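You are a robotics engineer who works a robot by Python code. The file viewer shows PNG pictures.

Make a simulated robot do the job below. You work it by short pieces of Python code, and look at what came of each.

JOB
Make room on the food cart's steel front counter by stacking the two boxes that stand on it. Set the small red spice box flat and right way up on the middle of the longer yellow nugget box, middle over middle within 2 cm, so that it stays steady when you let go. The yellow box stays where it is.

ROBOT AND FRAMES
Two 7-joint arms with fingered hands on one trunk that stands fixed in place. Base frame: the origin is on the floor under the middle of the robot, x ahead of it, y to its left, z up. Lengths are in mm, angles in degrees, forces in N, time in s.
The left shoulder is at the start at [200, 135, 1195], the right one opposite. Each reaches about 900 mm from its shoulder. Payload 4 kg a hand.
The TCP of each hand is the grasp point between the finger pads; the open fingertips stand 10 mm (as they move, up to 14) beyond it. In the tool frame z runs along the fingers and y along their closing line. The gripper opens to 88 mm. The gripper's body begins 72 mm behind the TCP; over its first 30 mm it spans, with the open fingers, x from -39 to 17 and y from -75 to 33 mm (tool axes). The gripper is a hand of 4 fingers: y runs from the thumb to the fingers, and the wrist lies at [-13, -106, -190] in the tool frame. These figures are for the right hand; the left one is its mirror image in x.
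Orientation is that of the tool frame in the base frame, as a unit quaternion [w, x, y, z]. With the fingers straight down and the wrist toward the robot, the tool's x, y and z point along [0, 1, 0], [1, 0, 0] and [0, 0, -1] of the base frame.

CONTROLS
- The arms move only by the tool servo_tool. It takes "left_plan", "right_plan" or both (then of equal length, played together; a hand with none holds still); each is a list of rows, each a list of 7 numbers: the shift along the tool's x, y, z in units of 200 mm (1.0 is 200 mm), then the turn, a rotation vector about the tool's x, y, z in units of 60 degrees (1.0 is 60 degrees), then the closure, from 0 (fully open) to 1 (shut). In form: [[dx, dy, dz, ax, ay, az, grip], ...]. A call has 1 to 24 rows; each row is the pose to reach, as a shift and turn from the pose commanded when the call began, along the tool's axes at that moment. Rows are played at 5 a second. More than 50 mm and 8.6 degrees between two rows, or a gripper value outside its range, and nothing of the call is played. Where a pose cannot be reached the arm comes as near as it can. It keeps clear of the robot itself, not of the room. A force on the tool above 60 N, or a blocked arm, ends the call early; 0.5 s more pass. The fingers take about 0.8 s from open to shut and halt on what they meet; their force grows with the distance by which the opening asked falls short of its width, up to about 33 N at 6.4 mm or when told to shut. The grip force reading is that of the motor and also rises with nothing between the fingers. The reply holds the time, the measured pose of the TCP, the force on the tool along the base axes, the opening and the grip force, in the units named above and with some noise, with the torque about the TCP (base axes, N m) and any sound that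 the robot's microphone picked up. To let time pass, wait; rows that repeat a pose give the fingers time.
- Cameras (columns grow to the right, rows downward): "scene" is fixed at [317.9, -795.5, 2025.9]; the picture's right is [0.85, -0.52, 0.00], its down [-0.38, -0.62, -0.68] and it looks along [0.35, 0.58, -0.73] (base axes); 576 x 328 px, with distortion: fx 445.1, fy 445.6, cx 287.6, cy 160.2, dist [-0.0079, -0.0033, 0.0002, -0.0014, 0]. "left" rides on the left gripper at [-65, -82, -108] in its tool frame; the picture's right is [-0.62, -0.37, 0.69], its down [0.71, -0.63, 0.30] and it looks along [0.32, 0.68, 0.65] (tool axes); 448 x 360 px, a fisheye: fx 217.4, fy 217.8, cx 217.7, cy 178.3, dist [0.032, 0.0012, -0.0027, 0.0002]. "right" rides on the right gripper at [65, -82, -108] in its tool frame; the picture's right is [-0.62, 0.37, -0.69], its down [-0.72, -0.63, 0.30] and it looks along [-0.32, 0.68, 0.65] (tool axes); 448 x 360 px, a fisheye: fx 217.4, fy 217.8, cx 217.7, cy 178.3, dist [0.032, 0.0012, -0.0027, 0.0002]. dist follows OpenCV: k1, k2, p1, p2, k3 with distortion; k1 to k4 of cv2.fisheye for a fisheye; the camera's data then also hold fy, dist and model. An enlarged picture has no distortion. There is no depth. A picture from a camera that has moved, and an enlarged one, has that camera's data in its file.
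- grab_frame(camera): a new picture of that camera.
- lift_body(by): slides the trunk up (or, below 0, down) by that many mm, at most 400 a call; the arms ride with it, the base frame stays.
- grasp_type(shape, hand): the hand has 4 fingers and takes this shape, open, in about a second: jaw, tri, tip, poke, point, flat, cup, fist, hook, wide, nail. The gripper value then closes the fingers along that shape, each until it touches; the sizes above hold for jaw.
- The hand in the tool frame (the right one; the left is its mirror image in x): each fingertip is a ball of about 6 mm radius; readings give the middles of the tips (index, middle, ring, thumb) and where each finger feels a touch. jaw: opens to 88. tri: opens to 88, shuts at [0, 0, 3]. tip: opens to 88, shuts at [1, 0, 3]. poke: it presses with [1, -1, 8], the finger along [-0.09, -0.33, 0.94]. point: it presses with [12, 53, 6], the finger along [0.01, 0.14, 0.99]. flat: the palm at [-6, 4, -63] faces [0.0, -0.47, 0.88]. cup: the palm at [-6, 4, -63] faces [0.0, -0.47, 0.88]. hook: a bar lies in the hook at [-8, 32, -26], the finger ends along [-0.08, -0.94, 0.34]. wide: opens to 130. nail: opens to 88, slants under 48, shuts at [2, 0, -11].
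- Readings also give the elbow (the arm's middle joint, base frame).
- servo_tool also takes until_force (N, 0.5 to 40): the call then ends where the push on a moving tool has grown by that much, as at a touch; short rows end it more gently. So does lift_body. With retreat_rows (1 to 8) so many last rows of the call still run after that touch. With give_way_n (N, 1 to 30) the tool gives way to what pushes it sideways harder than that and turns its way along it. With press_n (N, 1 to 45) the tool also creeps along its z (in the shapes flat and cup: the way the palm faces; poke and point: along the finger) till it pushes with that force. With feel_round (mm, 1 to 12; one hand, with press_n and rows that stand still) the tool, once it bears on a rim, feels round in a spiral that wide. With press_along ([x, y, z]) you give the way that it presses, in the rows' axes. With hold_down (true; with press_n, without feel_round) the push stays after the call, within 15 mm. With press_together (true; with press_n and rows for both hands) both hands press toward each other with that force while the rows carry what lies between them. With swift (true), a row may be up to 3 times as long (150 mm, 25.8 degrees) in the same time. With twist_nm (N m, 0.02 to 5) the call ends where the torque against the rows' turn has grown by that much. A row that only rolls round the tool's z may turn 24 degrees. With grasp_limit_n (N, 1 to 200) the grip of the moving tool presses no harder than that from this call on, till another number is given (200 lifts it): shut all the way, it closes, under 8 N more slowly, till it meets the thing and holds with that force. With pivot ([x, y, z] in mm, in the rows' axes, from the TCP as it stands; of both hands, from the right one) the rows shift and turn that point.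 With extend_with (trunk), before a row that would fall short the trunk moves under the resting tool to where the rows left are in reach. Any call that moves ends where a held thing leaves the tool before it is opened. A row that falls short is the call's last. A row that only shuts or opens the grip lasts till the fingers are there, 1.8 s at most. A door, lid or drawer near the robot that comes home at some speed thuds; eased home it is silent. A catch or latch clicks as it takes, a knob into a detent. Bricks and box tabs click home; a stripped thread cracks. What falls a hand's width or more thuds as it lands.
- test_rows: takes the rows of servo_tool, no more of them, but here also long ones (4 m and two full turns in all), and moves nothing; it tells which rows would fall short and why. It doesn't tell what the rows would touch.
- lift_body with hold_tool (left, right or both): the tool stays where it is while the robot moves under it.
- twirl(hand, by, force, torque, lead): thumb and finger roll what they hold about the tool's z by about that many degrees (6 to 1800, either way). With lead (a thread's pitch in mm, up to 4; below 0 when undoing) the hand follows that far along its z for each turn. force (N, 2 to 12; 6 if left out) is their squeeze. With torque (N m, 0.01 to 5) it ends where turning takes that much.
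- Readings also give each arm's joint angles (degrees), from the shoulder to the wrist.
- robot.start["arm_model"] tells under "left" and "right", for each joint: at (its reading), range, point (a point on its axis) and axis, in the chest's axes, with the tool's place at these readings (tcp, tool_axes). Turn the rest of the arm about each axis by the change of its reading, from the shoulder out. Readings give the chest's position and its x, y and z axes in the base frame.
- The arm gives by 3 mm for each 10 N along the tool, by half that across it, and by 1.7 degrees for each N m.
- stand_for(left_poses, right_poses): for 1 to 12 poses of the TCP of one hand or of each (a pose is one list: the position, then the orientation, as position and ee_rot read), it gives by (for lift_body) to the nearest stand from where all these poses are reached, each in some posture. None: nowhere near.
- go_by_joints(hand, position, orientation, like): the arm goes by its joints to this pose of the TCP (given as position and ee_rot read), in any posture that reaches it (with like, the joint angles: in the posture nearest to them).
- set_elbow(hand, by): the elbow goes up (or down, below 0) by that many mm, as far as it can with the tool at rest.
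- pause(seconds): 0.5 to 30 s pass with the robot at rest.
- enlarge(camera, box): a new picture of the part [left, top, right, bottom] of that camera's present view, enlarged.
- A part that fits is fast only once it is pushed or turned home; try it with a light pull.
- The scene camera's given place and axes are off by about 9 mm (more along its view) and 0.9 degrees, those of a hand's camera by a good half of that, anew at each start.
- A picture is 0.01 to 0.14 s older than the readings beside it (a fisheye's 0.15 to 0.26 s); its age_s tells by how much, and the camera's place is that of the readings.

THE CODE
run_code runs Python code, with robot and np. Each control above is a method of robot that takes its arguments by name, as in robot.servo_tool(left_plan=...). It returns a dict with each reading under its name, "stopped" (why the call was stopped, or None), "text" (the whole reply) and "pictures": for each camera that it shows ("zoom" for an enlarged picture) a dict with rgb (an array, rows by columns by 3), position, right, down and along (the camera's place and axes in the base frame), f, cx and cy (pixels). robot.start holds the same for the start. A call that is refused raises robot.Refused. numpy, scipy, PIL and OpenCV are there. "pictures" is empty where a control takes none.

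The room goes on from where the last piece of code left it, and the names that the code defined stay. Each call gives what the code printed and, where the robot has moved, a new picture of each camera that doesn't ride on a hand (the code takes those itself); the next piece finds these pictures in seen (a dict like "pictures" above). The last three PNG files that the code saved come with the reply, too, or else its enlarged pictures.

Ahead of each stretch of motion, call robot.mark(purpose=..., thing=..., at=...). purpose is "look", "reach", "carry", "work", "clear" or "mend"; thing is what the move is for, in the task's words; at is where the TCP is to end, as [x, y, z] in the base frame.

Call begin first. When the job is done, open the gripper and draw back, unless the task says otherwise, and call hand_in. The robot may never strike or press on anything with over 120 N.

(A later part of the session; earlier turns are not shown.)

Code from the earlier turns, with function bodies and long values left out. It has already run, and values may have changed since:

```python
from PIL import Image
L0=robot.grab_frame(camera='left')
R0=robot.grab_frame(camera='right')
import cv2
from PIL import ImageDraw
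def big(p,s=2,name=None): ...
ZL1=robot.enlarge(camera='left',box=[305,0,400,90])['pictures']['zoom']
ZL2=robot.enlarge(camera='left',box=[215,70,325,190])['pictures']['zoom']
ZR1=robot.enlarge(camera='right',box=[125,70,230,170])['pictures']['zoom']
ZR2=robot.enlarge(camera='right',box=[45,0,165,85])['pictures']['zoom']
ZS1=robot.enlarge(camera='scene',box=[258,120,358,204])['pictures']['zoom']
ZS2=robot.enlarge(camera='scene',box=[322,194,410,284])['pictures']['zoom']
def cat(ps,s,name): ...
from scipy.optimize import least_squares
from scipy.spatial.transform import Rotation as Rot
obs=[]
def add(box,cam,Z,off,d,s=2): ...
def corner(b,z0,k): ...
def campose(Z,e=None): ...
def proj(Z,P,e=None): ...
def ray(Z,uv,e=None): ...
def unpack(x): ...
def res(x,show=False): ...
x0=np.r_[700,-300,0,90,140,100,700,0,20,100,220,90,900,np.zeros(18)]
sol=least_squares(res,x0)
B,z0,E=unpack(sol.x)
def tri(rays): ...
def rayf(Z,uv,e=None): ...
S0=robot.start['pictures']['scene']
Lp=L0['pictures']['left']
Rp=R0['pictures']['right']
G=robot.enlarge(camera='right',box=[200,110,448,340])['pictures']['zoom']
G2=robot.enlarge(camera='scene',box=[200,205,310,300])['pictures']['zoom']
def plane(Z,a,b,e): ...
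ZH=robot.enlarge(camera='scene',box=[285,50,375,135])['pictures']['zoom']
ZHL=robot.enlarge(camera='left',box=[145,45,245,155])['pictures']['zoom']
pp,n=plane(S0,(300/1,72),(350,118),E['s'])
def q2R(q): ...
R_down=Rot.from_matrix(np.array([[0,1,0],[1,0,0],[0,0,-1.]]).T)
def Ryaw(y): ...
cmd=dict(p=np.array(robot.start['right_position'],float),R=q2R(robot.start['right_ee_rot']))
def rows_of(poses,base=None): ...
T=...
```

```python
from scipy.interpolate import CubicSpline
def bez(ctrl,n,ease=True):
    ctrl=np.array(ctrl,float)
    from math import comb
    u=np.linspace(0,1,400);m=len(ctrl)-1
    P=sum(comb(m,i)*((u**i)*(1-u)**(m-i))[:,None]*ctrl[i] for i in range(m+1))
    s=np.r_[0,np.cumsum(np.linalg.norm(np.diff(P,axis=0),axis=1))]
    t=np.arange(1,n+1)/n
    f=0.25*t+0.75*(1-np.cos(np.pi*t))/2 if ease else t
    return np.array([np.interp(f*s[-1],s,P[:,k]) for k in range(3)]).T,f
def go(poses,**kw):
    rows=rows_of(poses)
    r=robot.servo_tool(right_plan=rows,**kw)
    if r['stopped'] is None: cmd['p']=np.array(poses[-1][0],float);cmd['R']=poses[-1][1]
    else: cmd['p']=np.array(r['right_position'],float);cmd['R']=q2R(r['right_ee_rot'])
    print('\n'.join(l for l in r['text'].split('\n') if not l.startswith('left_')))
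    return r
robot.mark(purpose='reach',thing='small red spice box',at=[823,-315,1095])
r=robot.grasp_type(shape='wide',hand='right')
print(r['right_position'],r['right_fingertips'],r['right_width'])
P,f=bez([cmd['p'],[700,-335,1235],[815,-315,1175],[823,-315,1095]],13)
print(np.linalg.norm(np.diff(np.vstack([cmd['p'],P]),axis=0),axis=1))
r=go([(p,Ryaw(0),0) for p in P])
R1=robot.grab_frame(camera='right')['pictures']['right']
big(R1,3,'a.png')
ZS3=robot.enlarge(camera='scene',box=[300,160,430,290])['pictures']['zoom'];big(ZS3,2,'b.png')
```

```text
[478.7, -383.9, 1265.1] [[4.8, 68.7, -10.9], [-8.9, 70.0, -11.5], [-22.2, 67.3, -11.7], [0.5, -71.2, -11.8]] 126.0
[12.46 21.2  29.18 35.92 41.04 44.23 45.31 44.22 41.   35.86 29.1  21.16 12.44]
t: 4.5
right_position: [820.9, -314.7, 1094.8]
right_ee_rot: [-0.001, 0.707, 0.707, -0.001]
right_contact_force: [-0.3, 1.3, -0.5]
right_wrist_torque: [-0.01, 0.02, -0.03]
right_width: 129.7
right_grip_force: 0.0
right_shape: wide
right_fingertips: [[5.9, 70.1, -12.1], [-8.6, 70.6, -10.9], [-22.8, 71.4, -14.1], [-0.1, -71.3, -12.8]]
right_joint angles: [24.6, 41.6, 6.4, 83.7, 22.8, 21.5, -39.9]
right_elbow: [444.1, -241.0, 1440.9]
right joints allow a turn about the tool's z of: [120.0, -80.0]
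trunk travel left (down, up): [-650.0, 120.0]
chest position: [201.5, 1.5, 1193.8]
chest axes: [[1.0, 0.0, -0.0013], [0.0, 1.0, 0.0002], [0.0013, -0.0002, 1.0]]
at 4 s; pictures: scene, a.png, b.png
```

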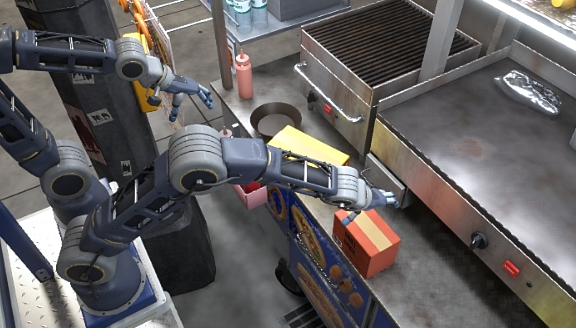

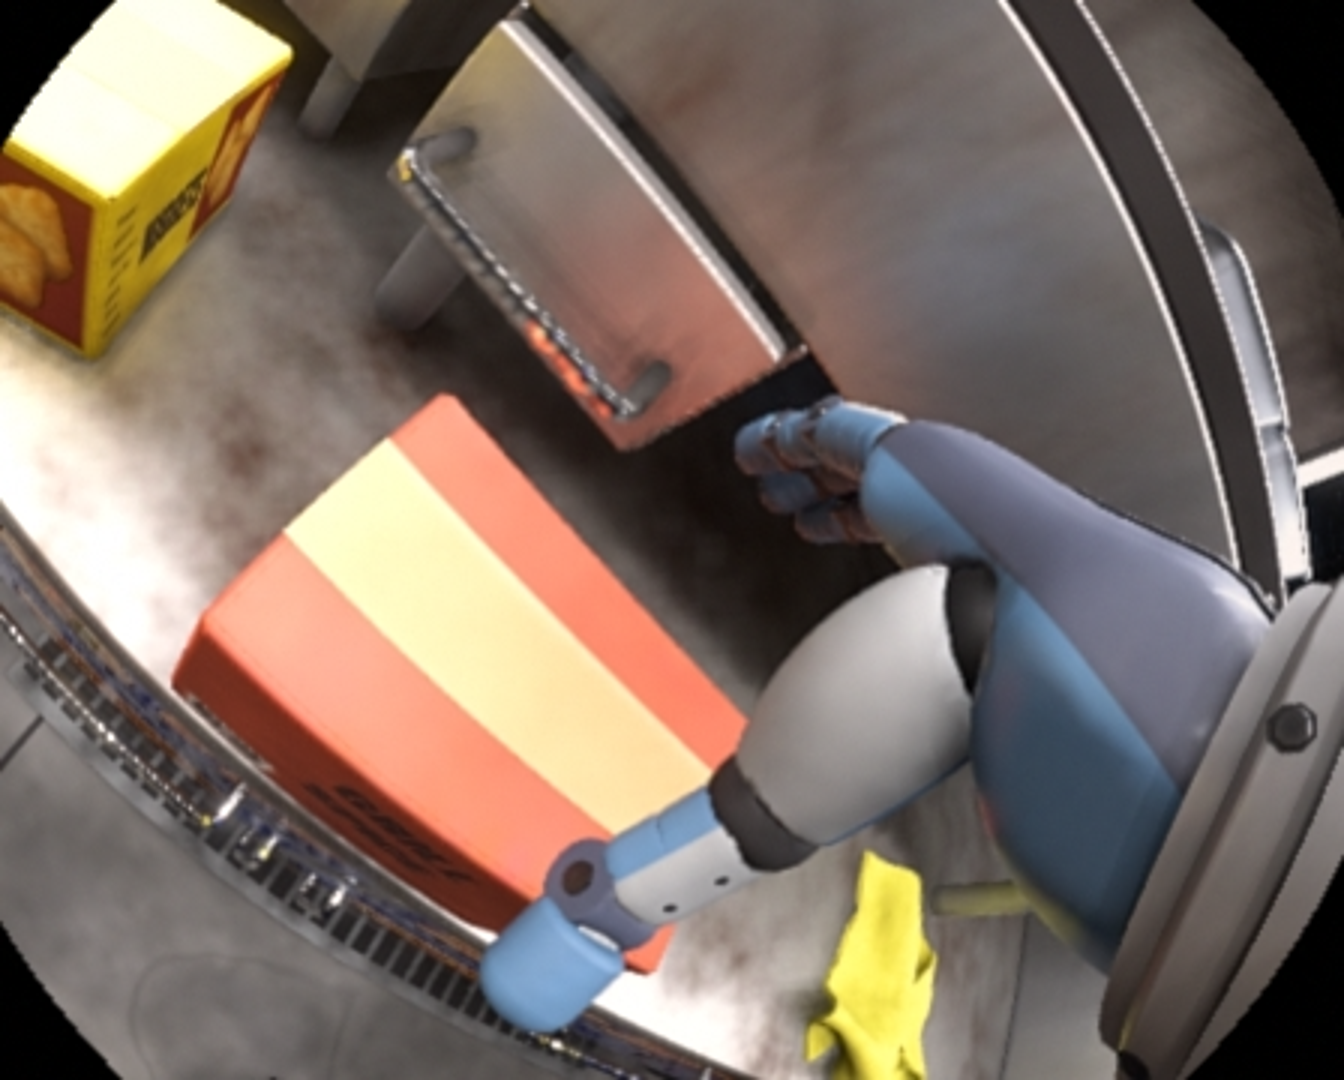

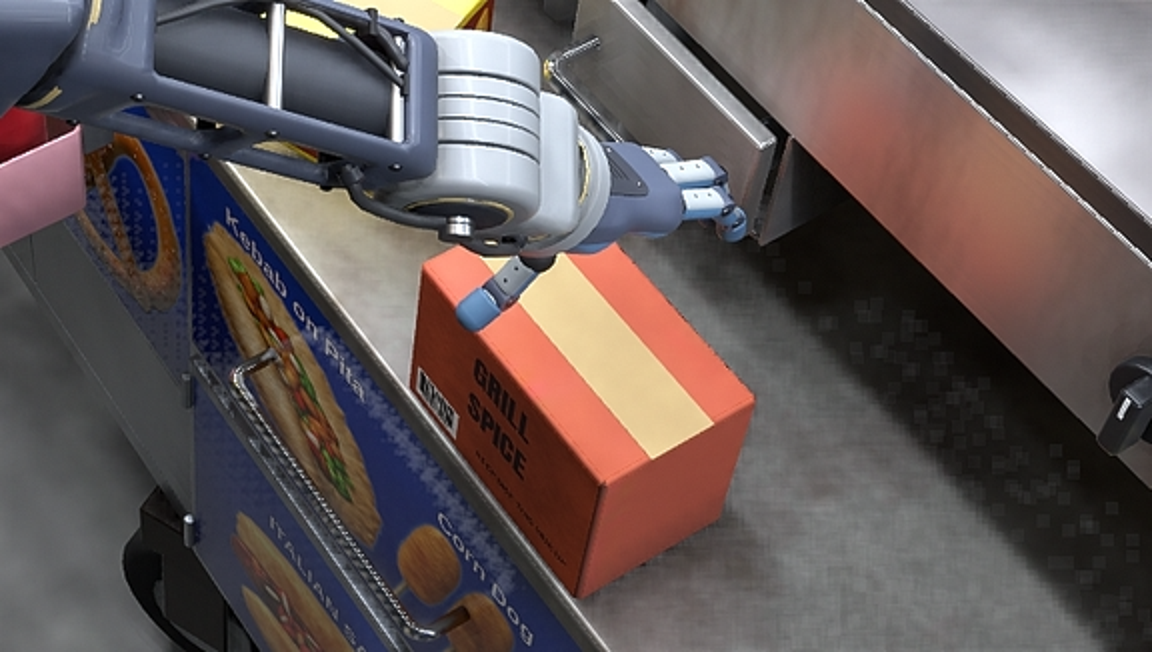

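```python
R1=robot.grab_frame(camera='right')['pictures']['right']
def addf(box,cam,Z,d,s=3):
    for k,(u,v) in d.items():
        uv=((u+0.5)/s-0.5,(v+0.5)/s-0.5)
        K=np.array([[Z['f'],0,Z['cx']],[0,Z['fy'],Z['cy']],[0,0,1.]])
        q=cv2.fisheye.undistortPoints(np.array([[uv]],float),K,np.array(Z['dist']))[0,0]
        Z2={a:Z[a] for a in ('position','right','down','along','f','cx','cy')}
        obs.append((box,cam,Z2,k,(q[0]*Z['f']+Z['cx'],q[1]*Z['f']+Z['cy'])))
addf('r','r',R1,dict(TFL=(447,390),TNL=(203,620),BNL=(170,686),TNR=(652,978)))
addf('y','r',R1,dict(TFR=(295,50),TNR=(106,202),BNR=(92,362)))
sol=least_squares(res,sol.x); B,z0,E=unpack(sol.x)
print(B,z0,E); res(sol.x,True)
print(np.sqrt(np.diag(np.linalg.inv(sol.jac.T@sol.jac)))[:13])
edges=[('TNL','TNR'),('TNR','TFR'),('TFR','TFL'),('TFL','TNL'),('BNL','BNR'),('BNR','BFR'),('BFR','BFL'),('BFL','BNL'),('TNL','BNL'),('TNR','BNR'),('TFR','BFR'),('TFL','BFL')]
def overlay(Z,e,boxes,s=3,name='a.png',pts=()):
    im=big(Z,s);d=ImageDraw.Draw(im)
    for b,z in boxes:
        for a,c in edges:
            P=np.linspace(corner(b,z,a),corner(b,z,c),20);uv=(proj(Z,P,e)+.5)*s-.5
            d.line([tuple(x) for x in uv],fill=(0,255,0),width=1)
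    for P in pts:
        u,v=(proj(Z,P,e)+.5)*s-.5; d.ellipse([u-4,v-4,u+4,v+4],outline=(255,0,255),width=2)
    im.save(name)
tips=np.array(r['right_position'])+q2R(r['right_ee_rot']).apply(r['right_fingertips'])
overlay(R1,E['r'],[(B['r'],z0),(B['y'],z0)],pts=tips)
overlay(ZS3,E['s'],[(B['r'],z0),(B['y'],z0)],s=2,name='b.png',pts=tips)
print('handle',tri([ray(ZS2,((1870-1152)/2,38/2),E['s']),ray(ZR1,(675/2,185/2),E['r']),rayf(R1,(625/3,410/3),E['r'])]))
```

```text
{'r': array([ 822.71, -318.47,    0.07,   97.42,  157.03,  116.22]), 'y': array([846.04,  11.2 ,  22.01, 117.73, 236.86,  95.51])} 935.5936871410229 {'s': array([-3.94,  2.35,  3.99, -0.09, -0.94,  0.01]), 'l': array([-1.74, -2.89, -2.97,  0.39,  0.19,  0.18]), 'r': array([-1.97,  0.16,  2.01,  0.48, -0.11, -0.14])}
r s TNL [-0.4  0.5  0.1]
r s TFL [0.2 0.  0.2]
r s TFR [0.3 0.1 0.2]
r s TNR [ 0.1 -1.6 -0.6]
r s BNR [-0.4 -0.3 -0.3]
r s BFR [0.3 1.1 0.5]
r s BNL [-0.4  0.7  0.2]
r l TFL [ 0.8 -0.7  1.5]
r l TNL [0.6 0.3 0.3]
r l TNR [-0.7  0.1 -0.8]
r l TFR [-0.6  0.8 -1.6]
r l BNL [0.6 0.3 0.2]
r l BNR [ 1.2 -0.8  1.6]
r l BFL [-1.  -1.5 -0.1]
r r TNL [0.5 0.1 0.6]
r r TFL [ 0.2 -0.5  0.1]
r r TFR [ 0.   0.3 -0.1]
r r TNR [0.3 0.1 0.3]
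r r BNR [-0.6  0.4 -0.6]
r r BNL [-0.4  0.1 -0.3]
y s TNL [-1.1  0.5 -0.1]
y s TFL [ 1.  -0.6  0. ]
y s TFR [0.  0.6 0.5]
y s TNR [ 0.3 -0.4 -0.1]
y s BNR [-0.2 -0.4 -0.4]
y s BFR [-0.8  0.6 -0.1]
y s BNL [ 1.1 -0.7 -0.2]
y l TFR [-0.5  0.5 -0.9]
y l TNR [-0.9  0.  -1. ]
y l TNL [0.4 0.9 0.5]
y l TFL [ 0.5 -0.   0.6]
y l BNR [-0.2 -0.2 -0.1]
y l BNL [0.  0.1 0. ]
y r TNL [-0.2 -0.3 -0.5]
y r TFL [-0.5  0.3 -0.3]
y r TFR [0.3 0.3 0.7]
y r TNR [ 1.4 -1.2  1.1]
y r BNR [-0.7  0.3 -0.6]
y r BNL [-0.1  0.2  0.1]
r r TFL [-0.2 -0.6 -0.2]
r r TNL [-1.2  0.3 -0.3]
r r BNL [0.1 1.  0. ]
r r TNR [ 0.9 -0.1  0.3]
y r TFR [-0.9  0.4 -0.6]
y r TNR [ 0.9 -0.5  0.1]
y r BNR [ 0.2 -0.5 -0.2]
[2.84 2.36 0.23 0.63 0.61 0.77 3.09 2.42 0.22 0.79 0.83 0.67 3.27]
handle (array([ 911.89, -282.99, 1066.73]), [np.float64(0.5), np.float64(0.6), np.float64(0.5)])
at 4 s; pictures: a.png, b.png
```

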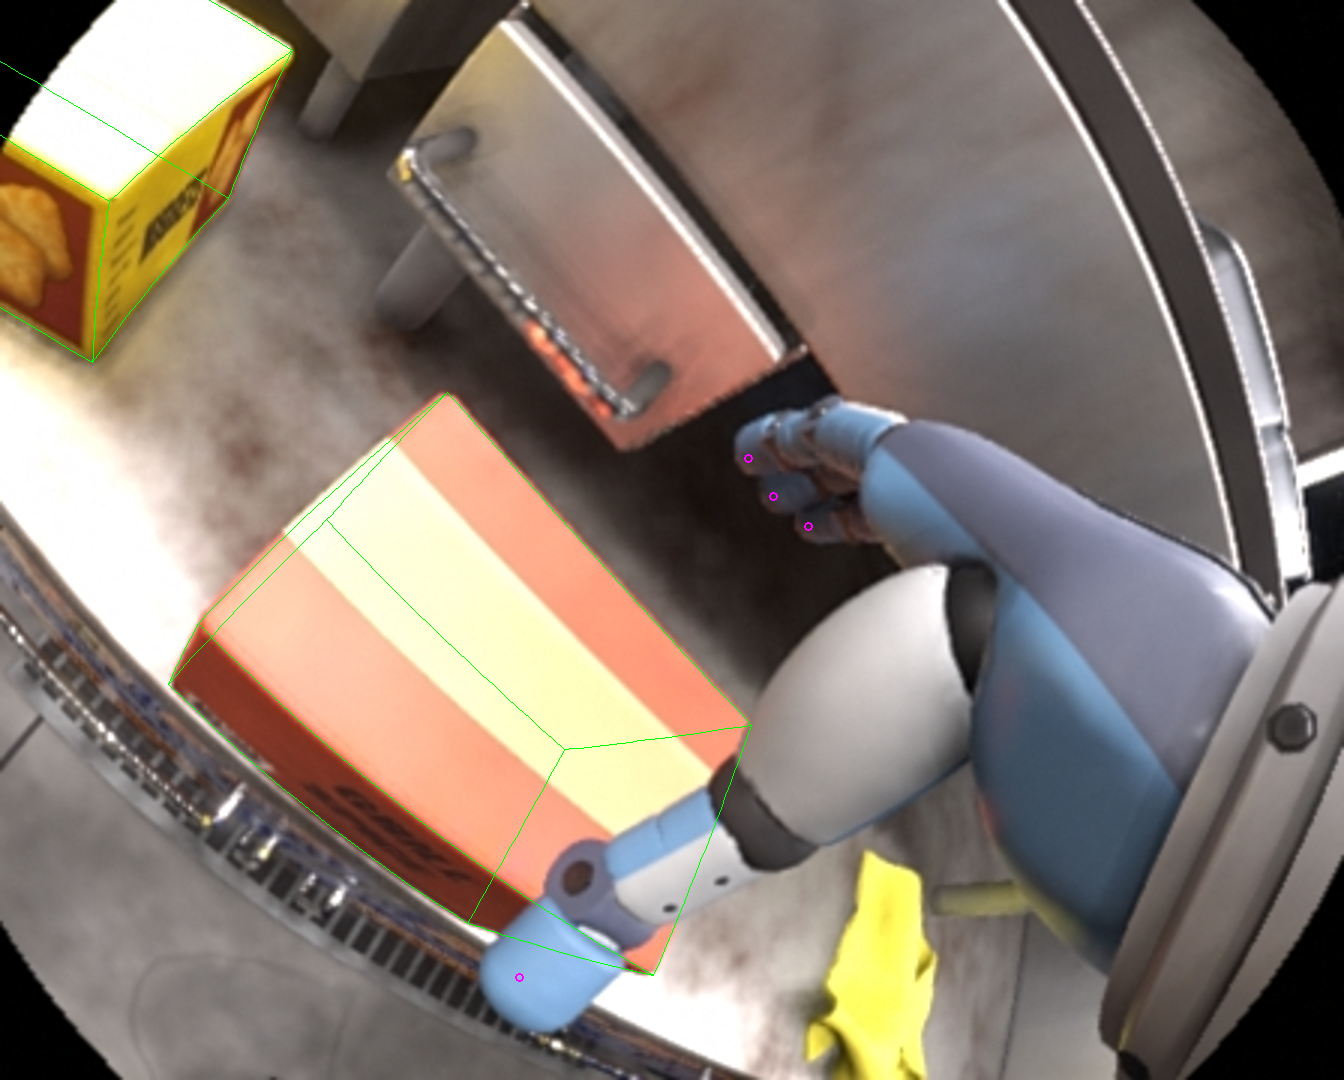

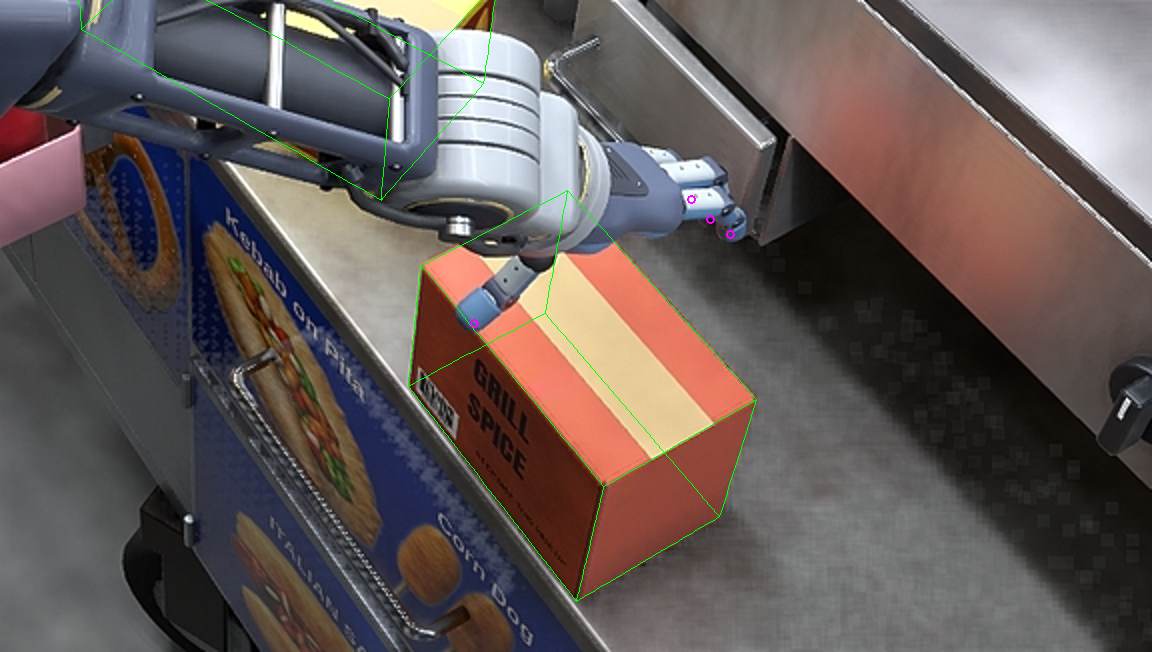

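```python
pt=np.array(r['right_position']);Rt=q2R(r['right_ee_rot'])
def ontool(Z,uv,x=0,s=3):
    p,d=rayf(Z,(uv[0]/s,uv[1]/s),E['r']);p=Rt.inv().apply(p-pt);d=Rt.inv().apply(d);t=(x-p[0])/d[0];return (p+t*d).round(1)
for n,uv,x in [('tip',(540,975),0),('ip screw',(577,878),8),('ip mid',(595,895),0),('inner tip',(490,945),0),('inner distal',(545,900),0),('inner ip',(562,848),0),('inner prox',(610,835),0),('inner prox2',(708,788),0),('inner mcp',(735,755),0),('thenar',(790,650),0),('thenar2',(900,572),0),('outer tip',(560,1030),0),('outer ip',(650,940),0),
 ('idx tip',(755,445),6),('idx dip',(775,440),6),('idx pip',(825,425),6),('idx mcp',(890,440),6),('idx inner',(815,465),6),('palm',(862,490),6)]:
    print(n,ontool(R1,uv,x))
ZT=robot.enlarge(camera='right',box=[150,230,290,350])['pictures']['zoom'];big(ZT,2,'a.png')
ZT2=robot.enlarge(camera='scene',box=[335,175,410,235])['pictures']['zoom'];big(ZT2,2,'b.png')
```

```text
tip [  0.  -69.9 -17.8]
ip screw [  8.  -55.4 -26.2]
ip mid [  0.  -54.6 -21.5]
inner tip [  0.  -67.8  -0.5]
inner distal [  0.  -57.   -9.4]
inner ip [  0.  -46.4  -6.6]
inner prox [  0.  -43.1 -18.1]
inner prox2 [  0.  -34.2 -36.5]
inner mcp [  0.  -28.2 -39.6]
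thenar [  0.   -6.5 -43.9]
thenar2 [  0.    5.8 -64. ]
outer tip [  0.  -76.8 -27.9]
outer ip [  0.  -60.3 -37.3]
idx tip [  6.   75.9 -13.1]
idx dip [  6.   72.5 -21.4]
idx pip [  6.   66.5 -39.4]
idx mcp [  6.   43.  -61.2]
idx inner [  6.   46.7 -40.6]
palm [  6.   27.2 -56.4]
at 4 s; pictures: a.png, b.png
```

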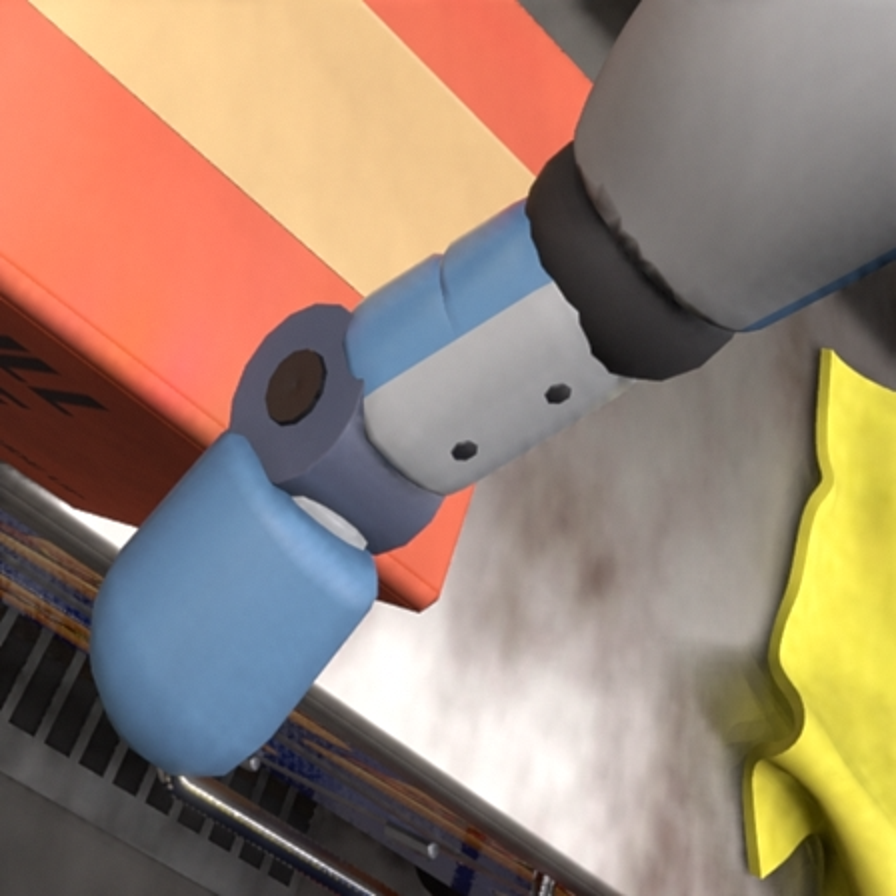

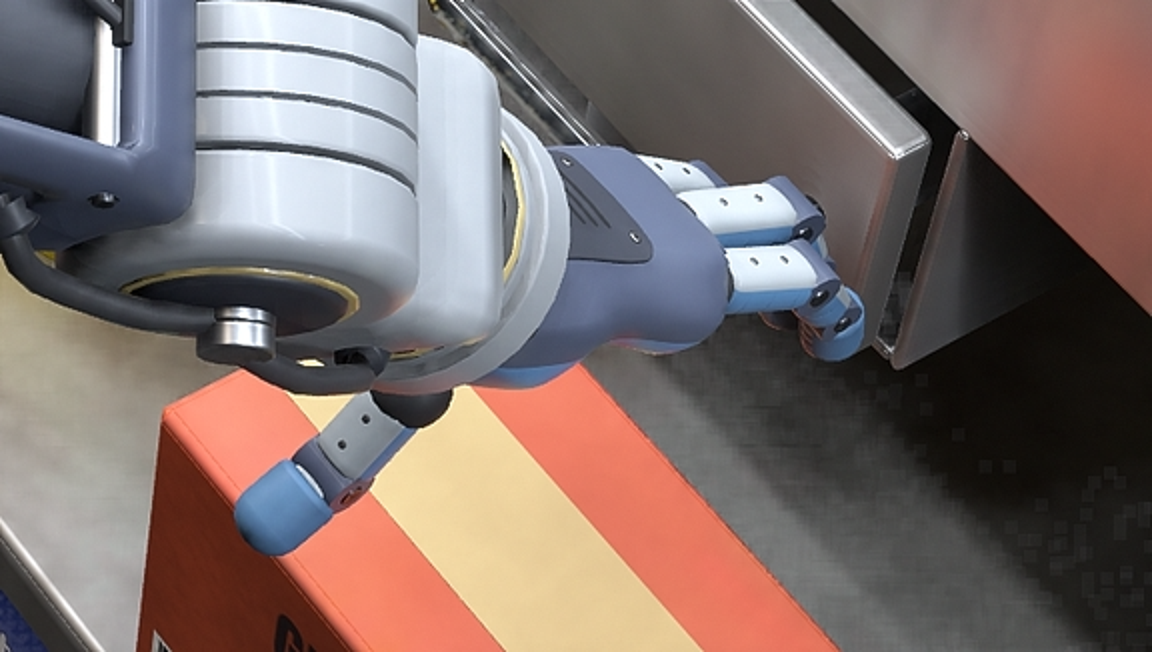

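```python
pt0=np.array(robot.start['right_position']);Rt0=q2R(robot.start['right_ee_rot'])
crop=Image.fromarray(Rp['rgb']).crop((150,120,340,320)).resize((1140,1200),Image.BICUBIC)
d=ImageDraw.Draw(crop)
def grid(Z,pt,Rt,im,off,s,x=0):
    d=ImageDraw.Draw(im)
    for y in range(-80,81,10):
        P=pt+Rt.apply([[x,y,z] for z in np.linspace(-70,10,20)]);uv=(proj(Z,P,E['r'])+.5-off)*s-.5
        d.line([tuple(a) for a in uv],fill=(255,0,0) if abs(y)==50 else (0,255,0),width=1);d.text(tuple(uv[-1]),str(y),fill=(255,255,0))
    for z in range(-70,11,10):
        P=pt+Rt.apply([[x,y,z] for y in np.linspace(-80,80,30)]);uv=(proj(Z,P,E['r'])+.5-off)*s-.5
        d.line([tuple(a) for a in uv],fill=(255,0,0) if z==0 else (0,255,0),width=1)
# resample into the tool's y-z plane
def rect(Z,pt,Rt,x=0):
    ys=np.arange(-90,90,0.2);zs=np.arange(-80,20,0.2);Y,Zz=np.meshgrid(ys,zs)
    P=pt+Rt.apply(np.stack([np.full(Y.size,x),Y.ravel(),Zz.ravel()],1));uv=proj(Z,P,E['r']).reshape(*Y.shape,2).astype(np.float32)
    im=Image.fromarray(cv2.remap(Z['rgb'],uv[...,0],uv[...,1],cv2.INTER_CUBIC));d=ImageDraw.Draw(im)
    for y in range(-80,81,10): d.line([((y+90)*5,0),((y+90)*5,500)],fill=(0,200,0));d.text(((y+90)*5+2,488),str(y),fill=(255,255,0))
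    for z in range(-70,11,10): d.line([(0,(z+80)*5),(900,(z+80)*5)],fill=(0,200,0));d.text((2,(z+80)*5+2),str(z),fill=(255,255,0))
    return np.array(im)
Image.fromarray(np.vstack([rect(Rp,pt0,Rt0,7),rect(R1,pt,Rt,7)])).save('a.png')
```

```text
at 4 s; pictures: a.png
```

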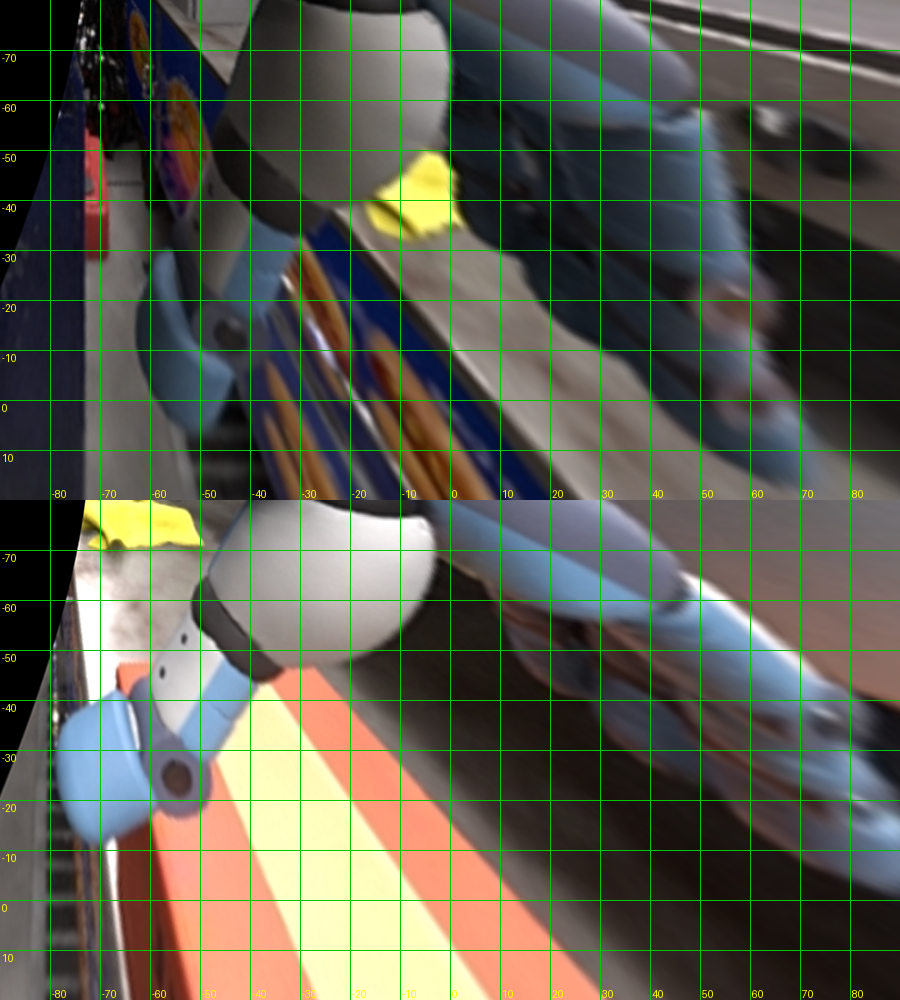

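```python
cmd['p']=np.array(r['right_position'],float)
tgt=np.array([815.5,-315.5,1027])
robot.mark(purpose='reach',thing='small red spice box',at=list(tgt))
P,f=bez([cmd['p'],[816,-315.5,1065],tgt],5)
r=go([(p,Ryaw(0),0) for p in P])
R2=robot.grab_frame(camera='right')['pictures']['right']
tips=np.array(r['right_position'])+q2R(r['right_ee_rot']).apply(r['right_fingertips'])
overlay(R2,E['r'],[(B['r'],z0)],pts=tips)
ZS4=robot.enlarge(camera='scene',box=[322,190,410,284])['pictures']['zoom'];overlay(ZS4,E['s'],[(B['r'],z0)],s=2,name='b.png',pts=tips)
```

```text
t: 6.0
right_position: [816.0, -315.6, 1028.0]
right_ee_rot: [-0.001, 0.707, 0.707, -0.001]
right_contact_force: [0.0, -0.4, -0.1]
right_wrist_torque: [-0.03, -0.01, 0.0]
right_width: 129.7
right_grip_force: 0.0
right_shape: wide
right_fingertips: [[5.9, 70.1, -12.1], [-8.6, 70.6, -10.9], [-22.8, 71.4, -14.1], [-0.1, -71.3, -12.8]]
right_joint angles: [28.3, 47.4, 11.6, 87.1, 23.4, 12.7, -44.4]
right_elbow: [460.4, -264.0, 1409.0]
right joints allow a turn about the tool's z of: [130.0, -80.0]
trunk travel left (down, up): [-650.0, 120.0]
chest position: [201.5, 1.4, 1193.8]
chest axes: [[1.0, 0.0, -0.0014], [0.0, 1.0, 0.0002], [0.0014, -0.0002, 1.0]]
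at 6 s; pictures: scene, a.png, b.png
```

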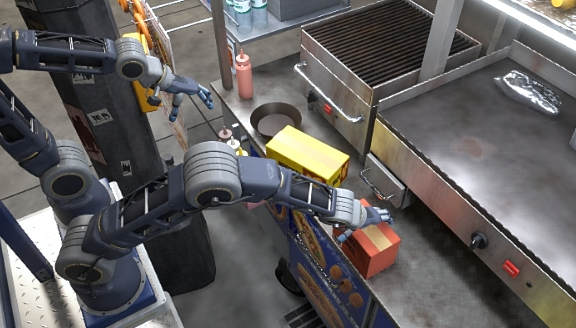

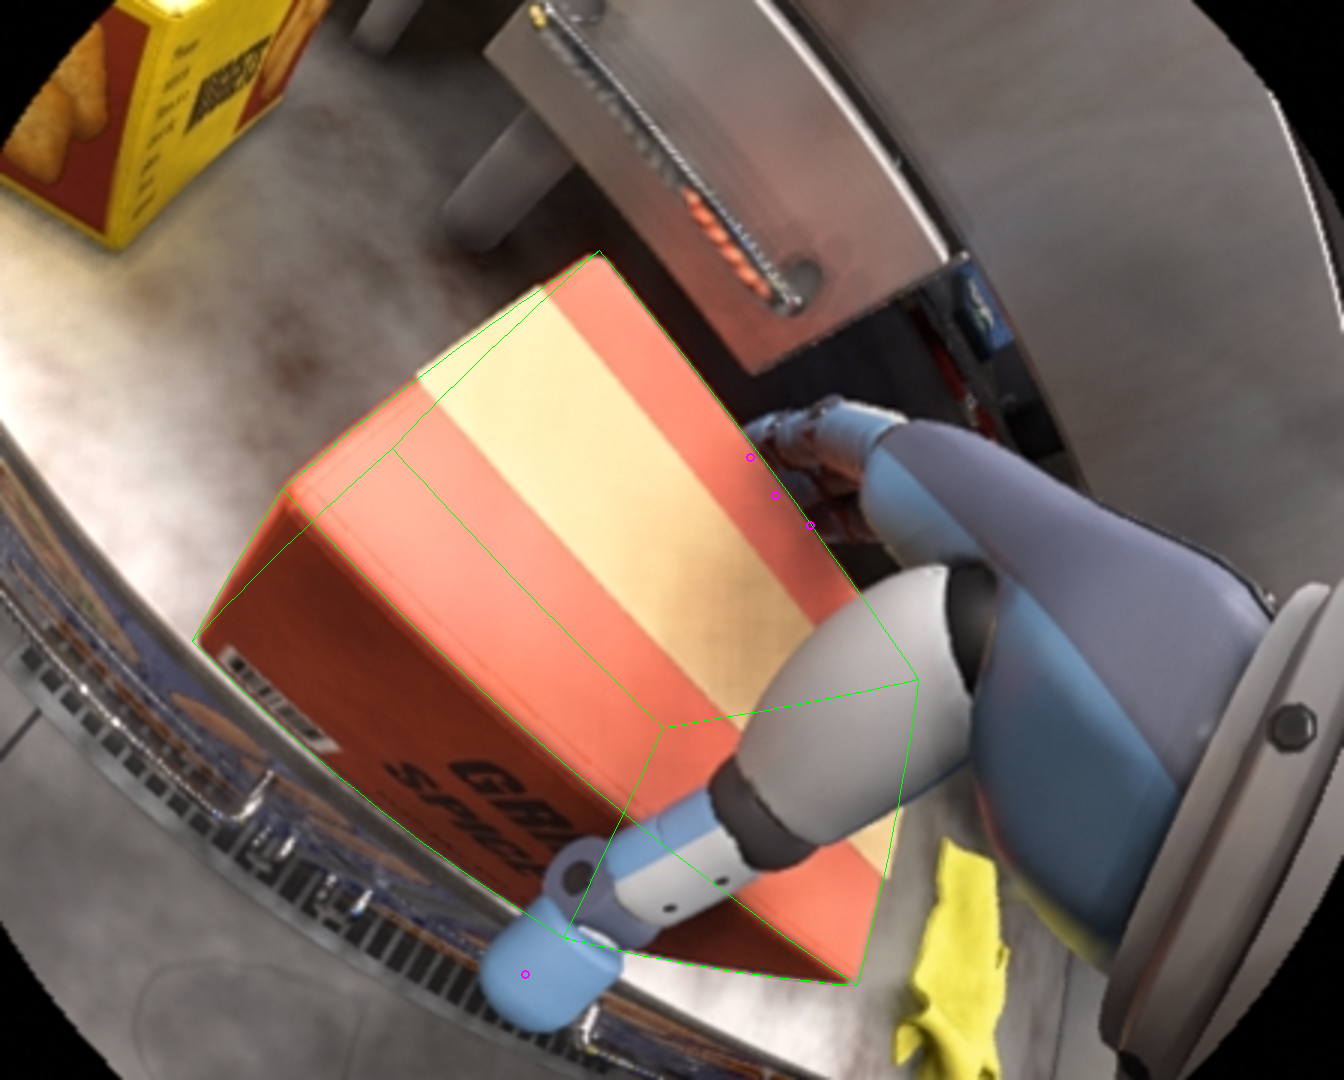

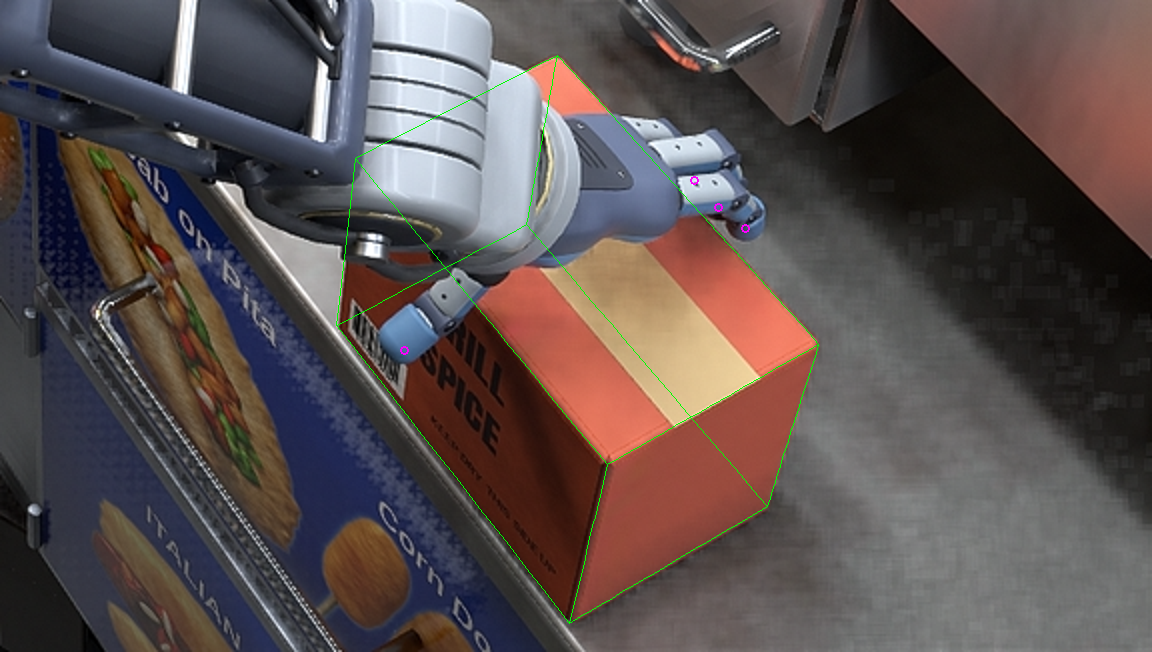

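```python
r=go([(cmd['p'],cmd['R'],1.0)],grasp_limit_n=22)
def look(boxes,box=[322,190,410,284]):
    global Rn,Zn
    Rn=robot.grab_frame(camera='right')['pictures']['right']
    tips=np.array(r['right_position'])+q2R(r['right_ee_rot']).apply(r['right_fingertips'])
    overlay(Rn,E['r'],boxes,pts=tips)
    Zn=robot.enlarge(camera='scene',box=box)['pictures']['zoom'];overlay(Zn,E['s'],boxes,s=2,name='b.png',pts=tips)
look([(B['r'],z0)])
```

```text
t: 7.7
right_position: [816.7, -316.5, 1030.2]
right_ee_rot: [0.001, 0.707, 0.707, 0.0]
right_contact_force: [2.6, -0.3, 3.9]
right_mean force: [1.85, -0.28, 2.43]
right_wrist_torque: [0.06, -0.18, 0.04]
right_width: 110.6
right_grip_force: 22.1
right_shape: wide
right_fingertips: [[4.2, 59.6, -5.8], [-9.7, 58.0, -1.8], [-22.8, 59.4, -5.8], [0.7, -52.7, -1.2]]
right_touch: [[5.3, 55.0, -19.8], [-10.3, 55.0, -2.3], [-23.2, 54.7, -20.0], [-1.1, -44.0, -19.5]]
right_joint angles: [28.4, 47.3, 11.8, 86.9, 23.4, 12.8, -44.5]
right_elbow: [457.1, -268.4, 1414.3]
right joints allow a turn about the tool's z of: [130.0, -80.0]
trunk travel left (down, up): [-650.0, 120.0]
chest position: [201.5, 1.5, 1193.8]
chest axes: [[1.0, 0.0, -0.0013], [0.0, 1.0, 0.0002], [0.0013, -0.0002, 1.0]]
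at 8 s; pictures: scene, a.png, b.png
```

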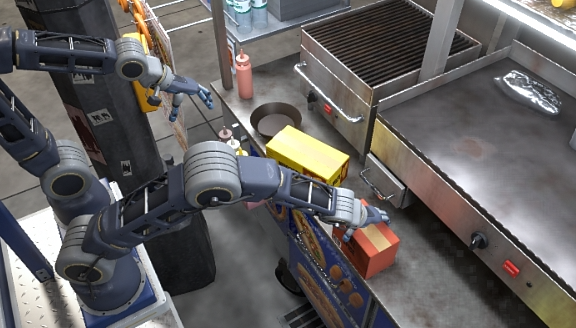

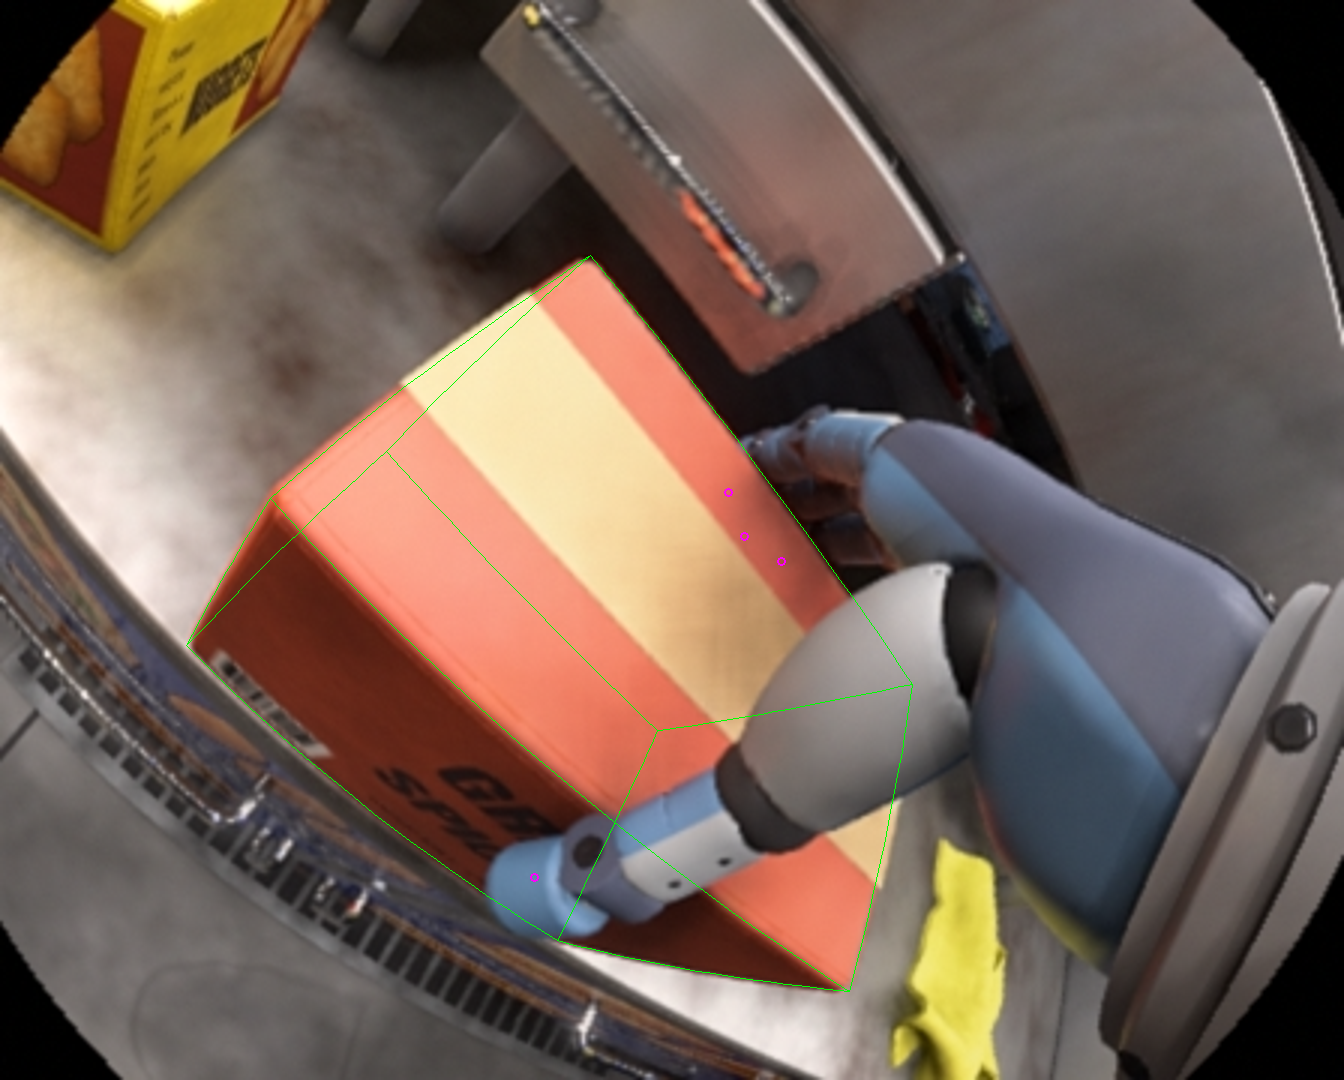

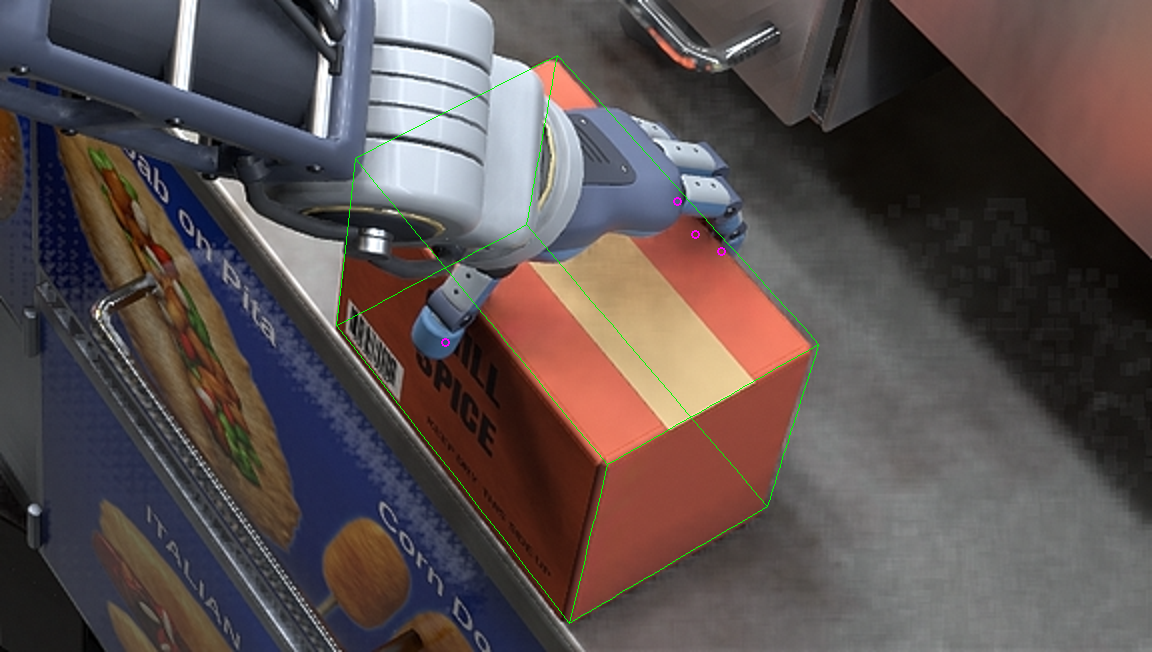

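```python
pg=np.array(r['right_position']);Rg=q2R(r['right_ee_rot'])
yaw_y=B['y'][2]
place=np.r_[B['y'][:2],1027+B['y'][5]]-Ryaw(yaw_y).apply([-2,5.5,0])
print(place)
robot.mark(purpose='carry',thing='small red spice box',at=[float(v) for v in place])
p0=cmd['p'].copy()
r=go([(p0+[0,0,dz],Ryaw(0),1.0) for dz in (4,12,22,30)])
b=B['r'].copy(); b[:2]+=np.array(r['right_position'][:2])-pg[:2]+[-1,0]
look([(b,z0+r['right_position'][2]-pg[2])],box=[322,185,415,284])
```

```text
[ 840.19   11.   1122.51]
t: 8.9
right_position: [815.7, -316.1, 1056.3]
right_ee_rot: [-0.002, 0.708, 0.706, -0.002]
right_contact_force: [0.4, -0.5, -4.8]
right_wrist_torque: [0.01, 0.0, -0.03]
right_width: 101.0
right_grip_force: 21.8
right_shape: wide
right_fingertips: [[5.4, 56.4, -2.6], [-9.2, 53.4, 1.4], [-23.3, 55.8, -2.3], [0.8, -51.4, -1.2]]
right_touch: [[6.2, 50.8, -15.2], [-9.0, 49.4, 1.0], [-23.3, 50.1, -4.2], [0.8, -47.9, -8.2]]
right_joint angles: [27.1, 44.4, 9.7, 86.4, 23.1, 16.3, -42.4]
right_elbow: [453.6, -254.9, 1429.2]
right joints allow a turn about the tool's z of: [130.0, -80.0]
trunk travel left (down, up): [-650.0, 120.0]
chest position: [201.6, 1.4, 1193.7]
chest axes: [[1.0, 0.0, -0.0015], [0.0, 1.0, 0.0003], [0.0015, -0.0003, 1.0]]
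at 9 s; pictures: scene, a.png, b.png
```

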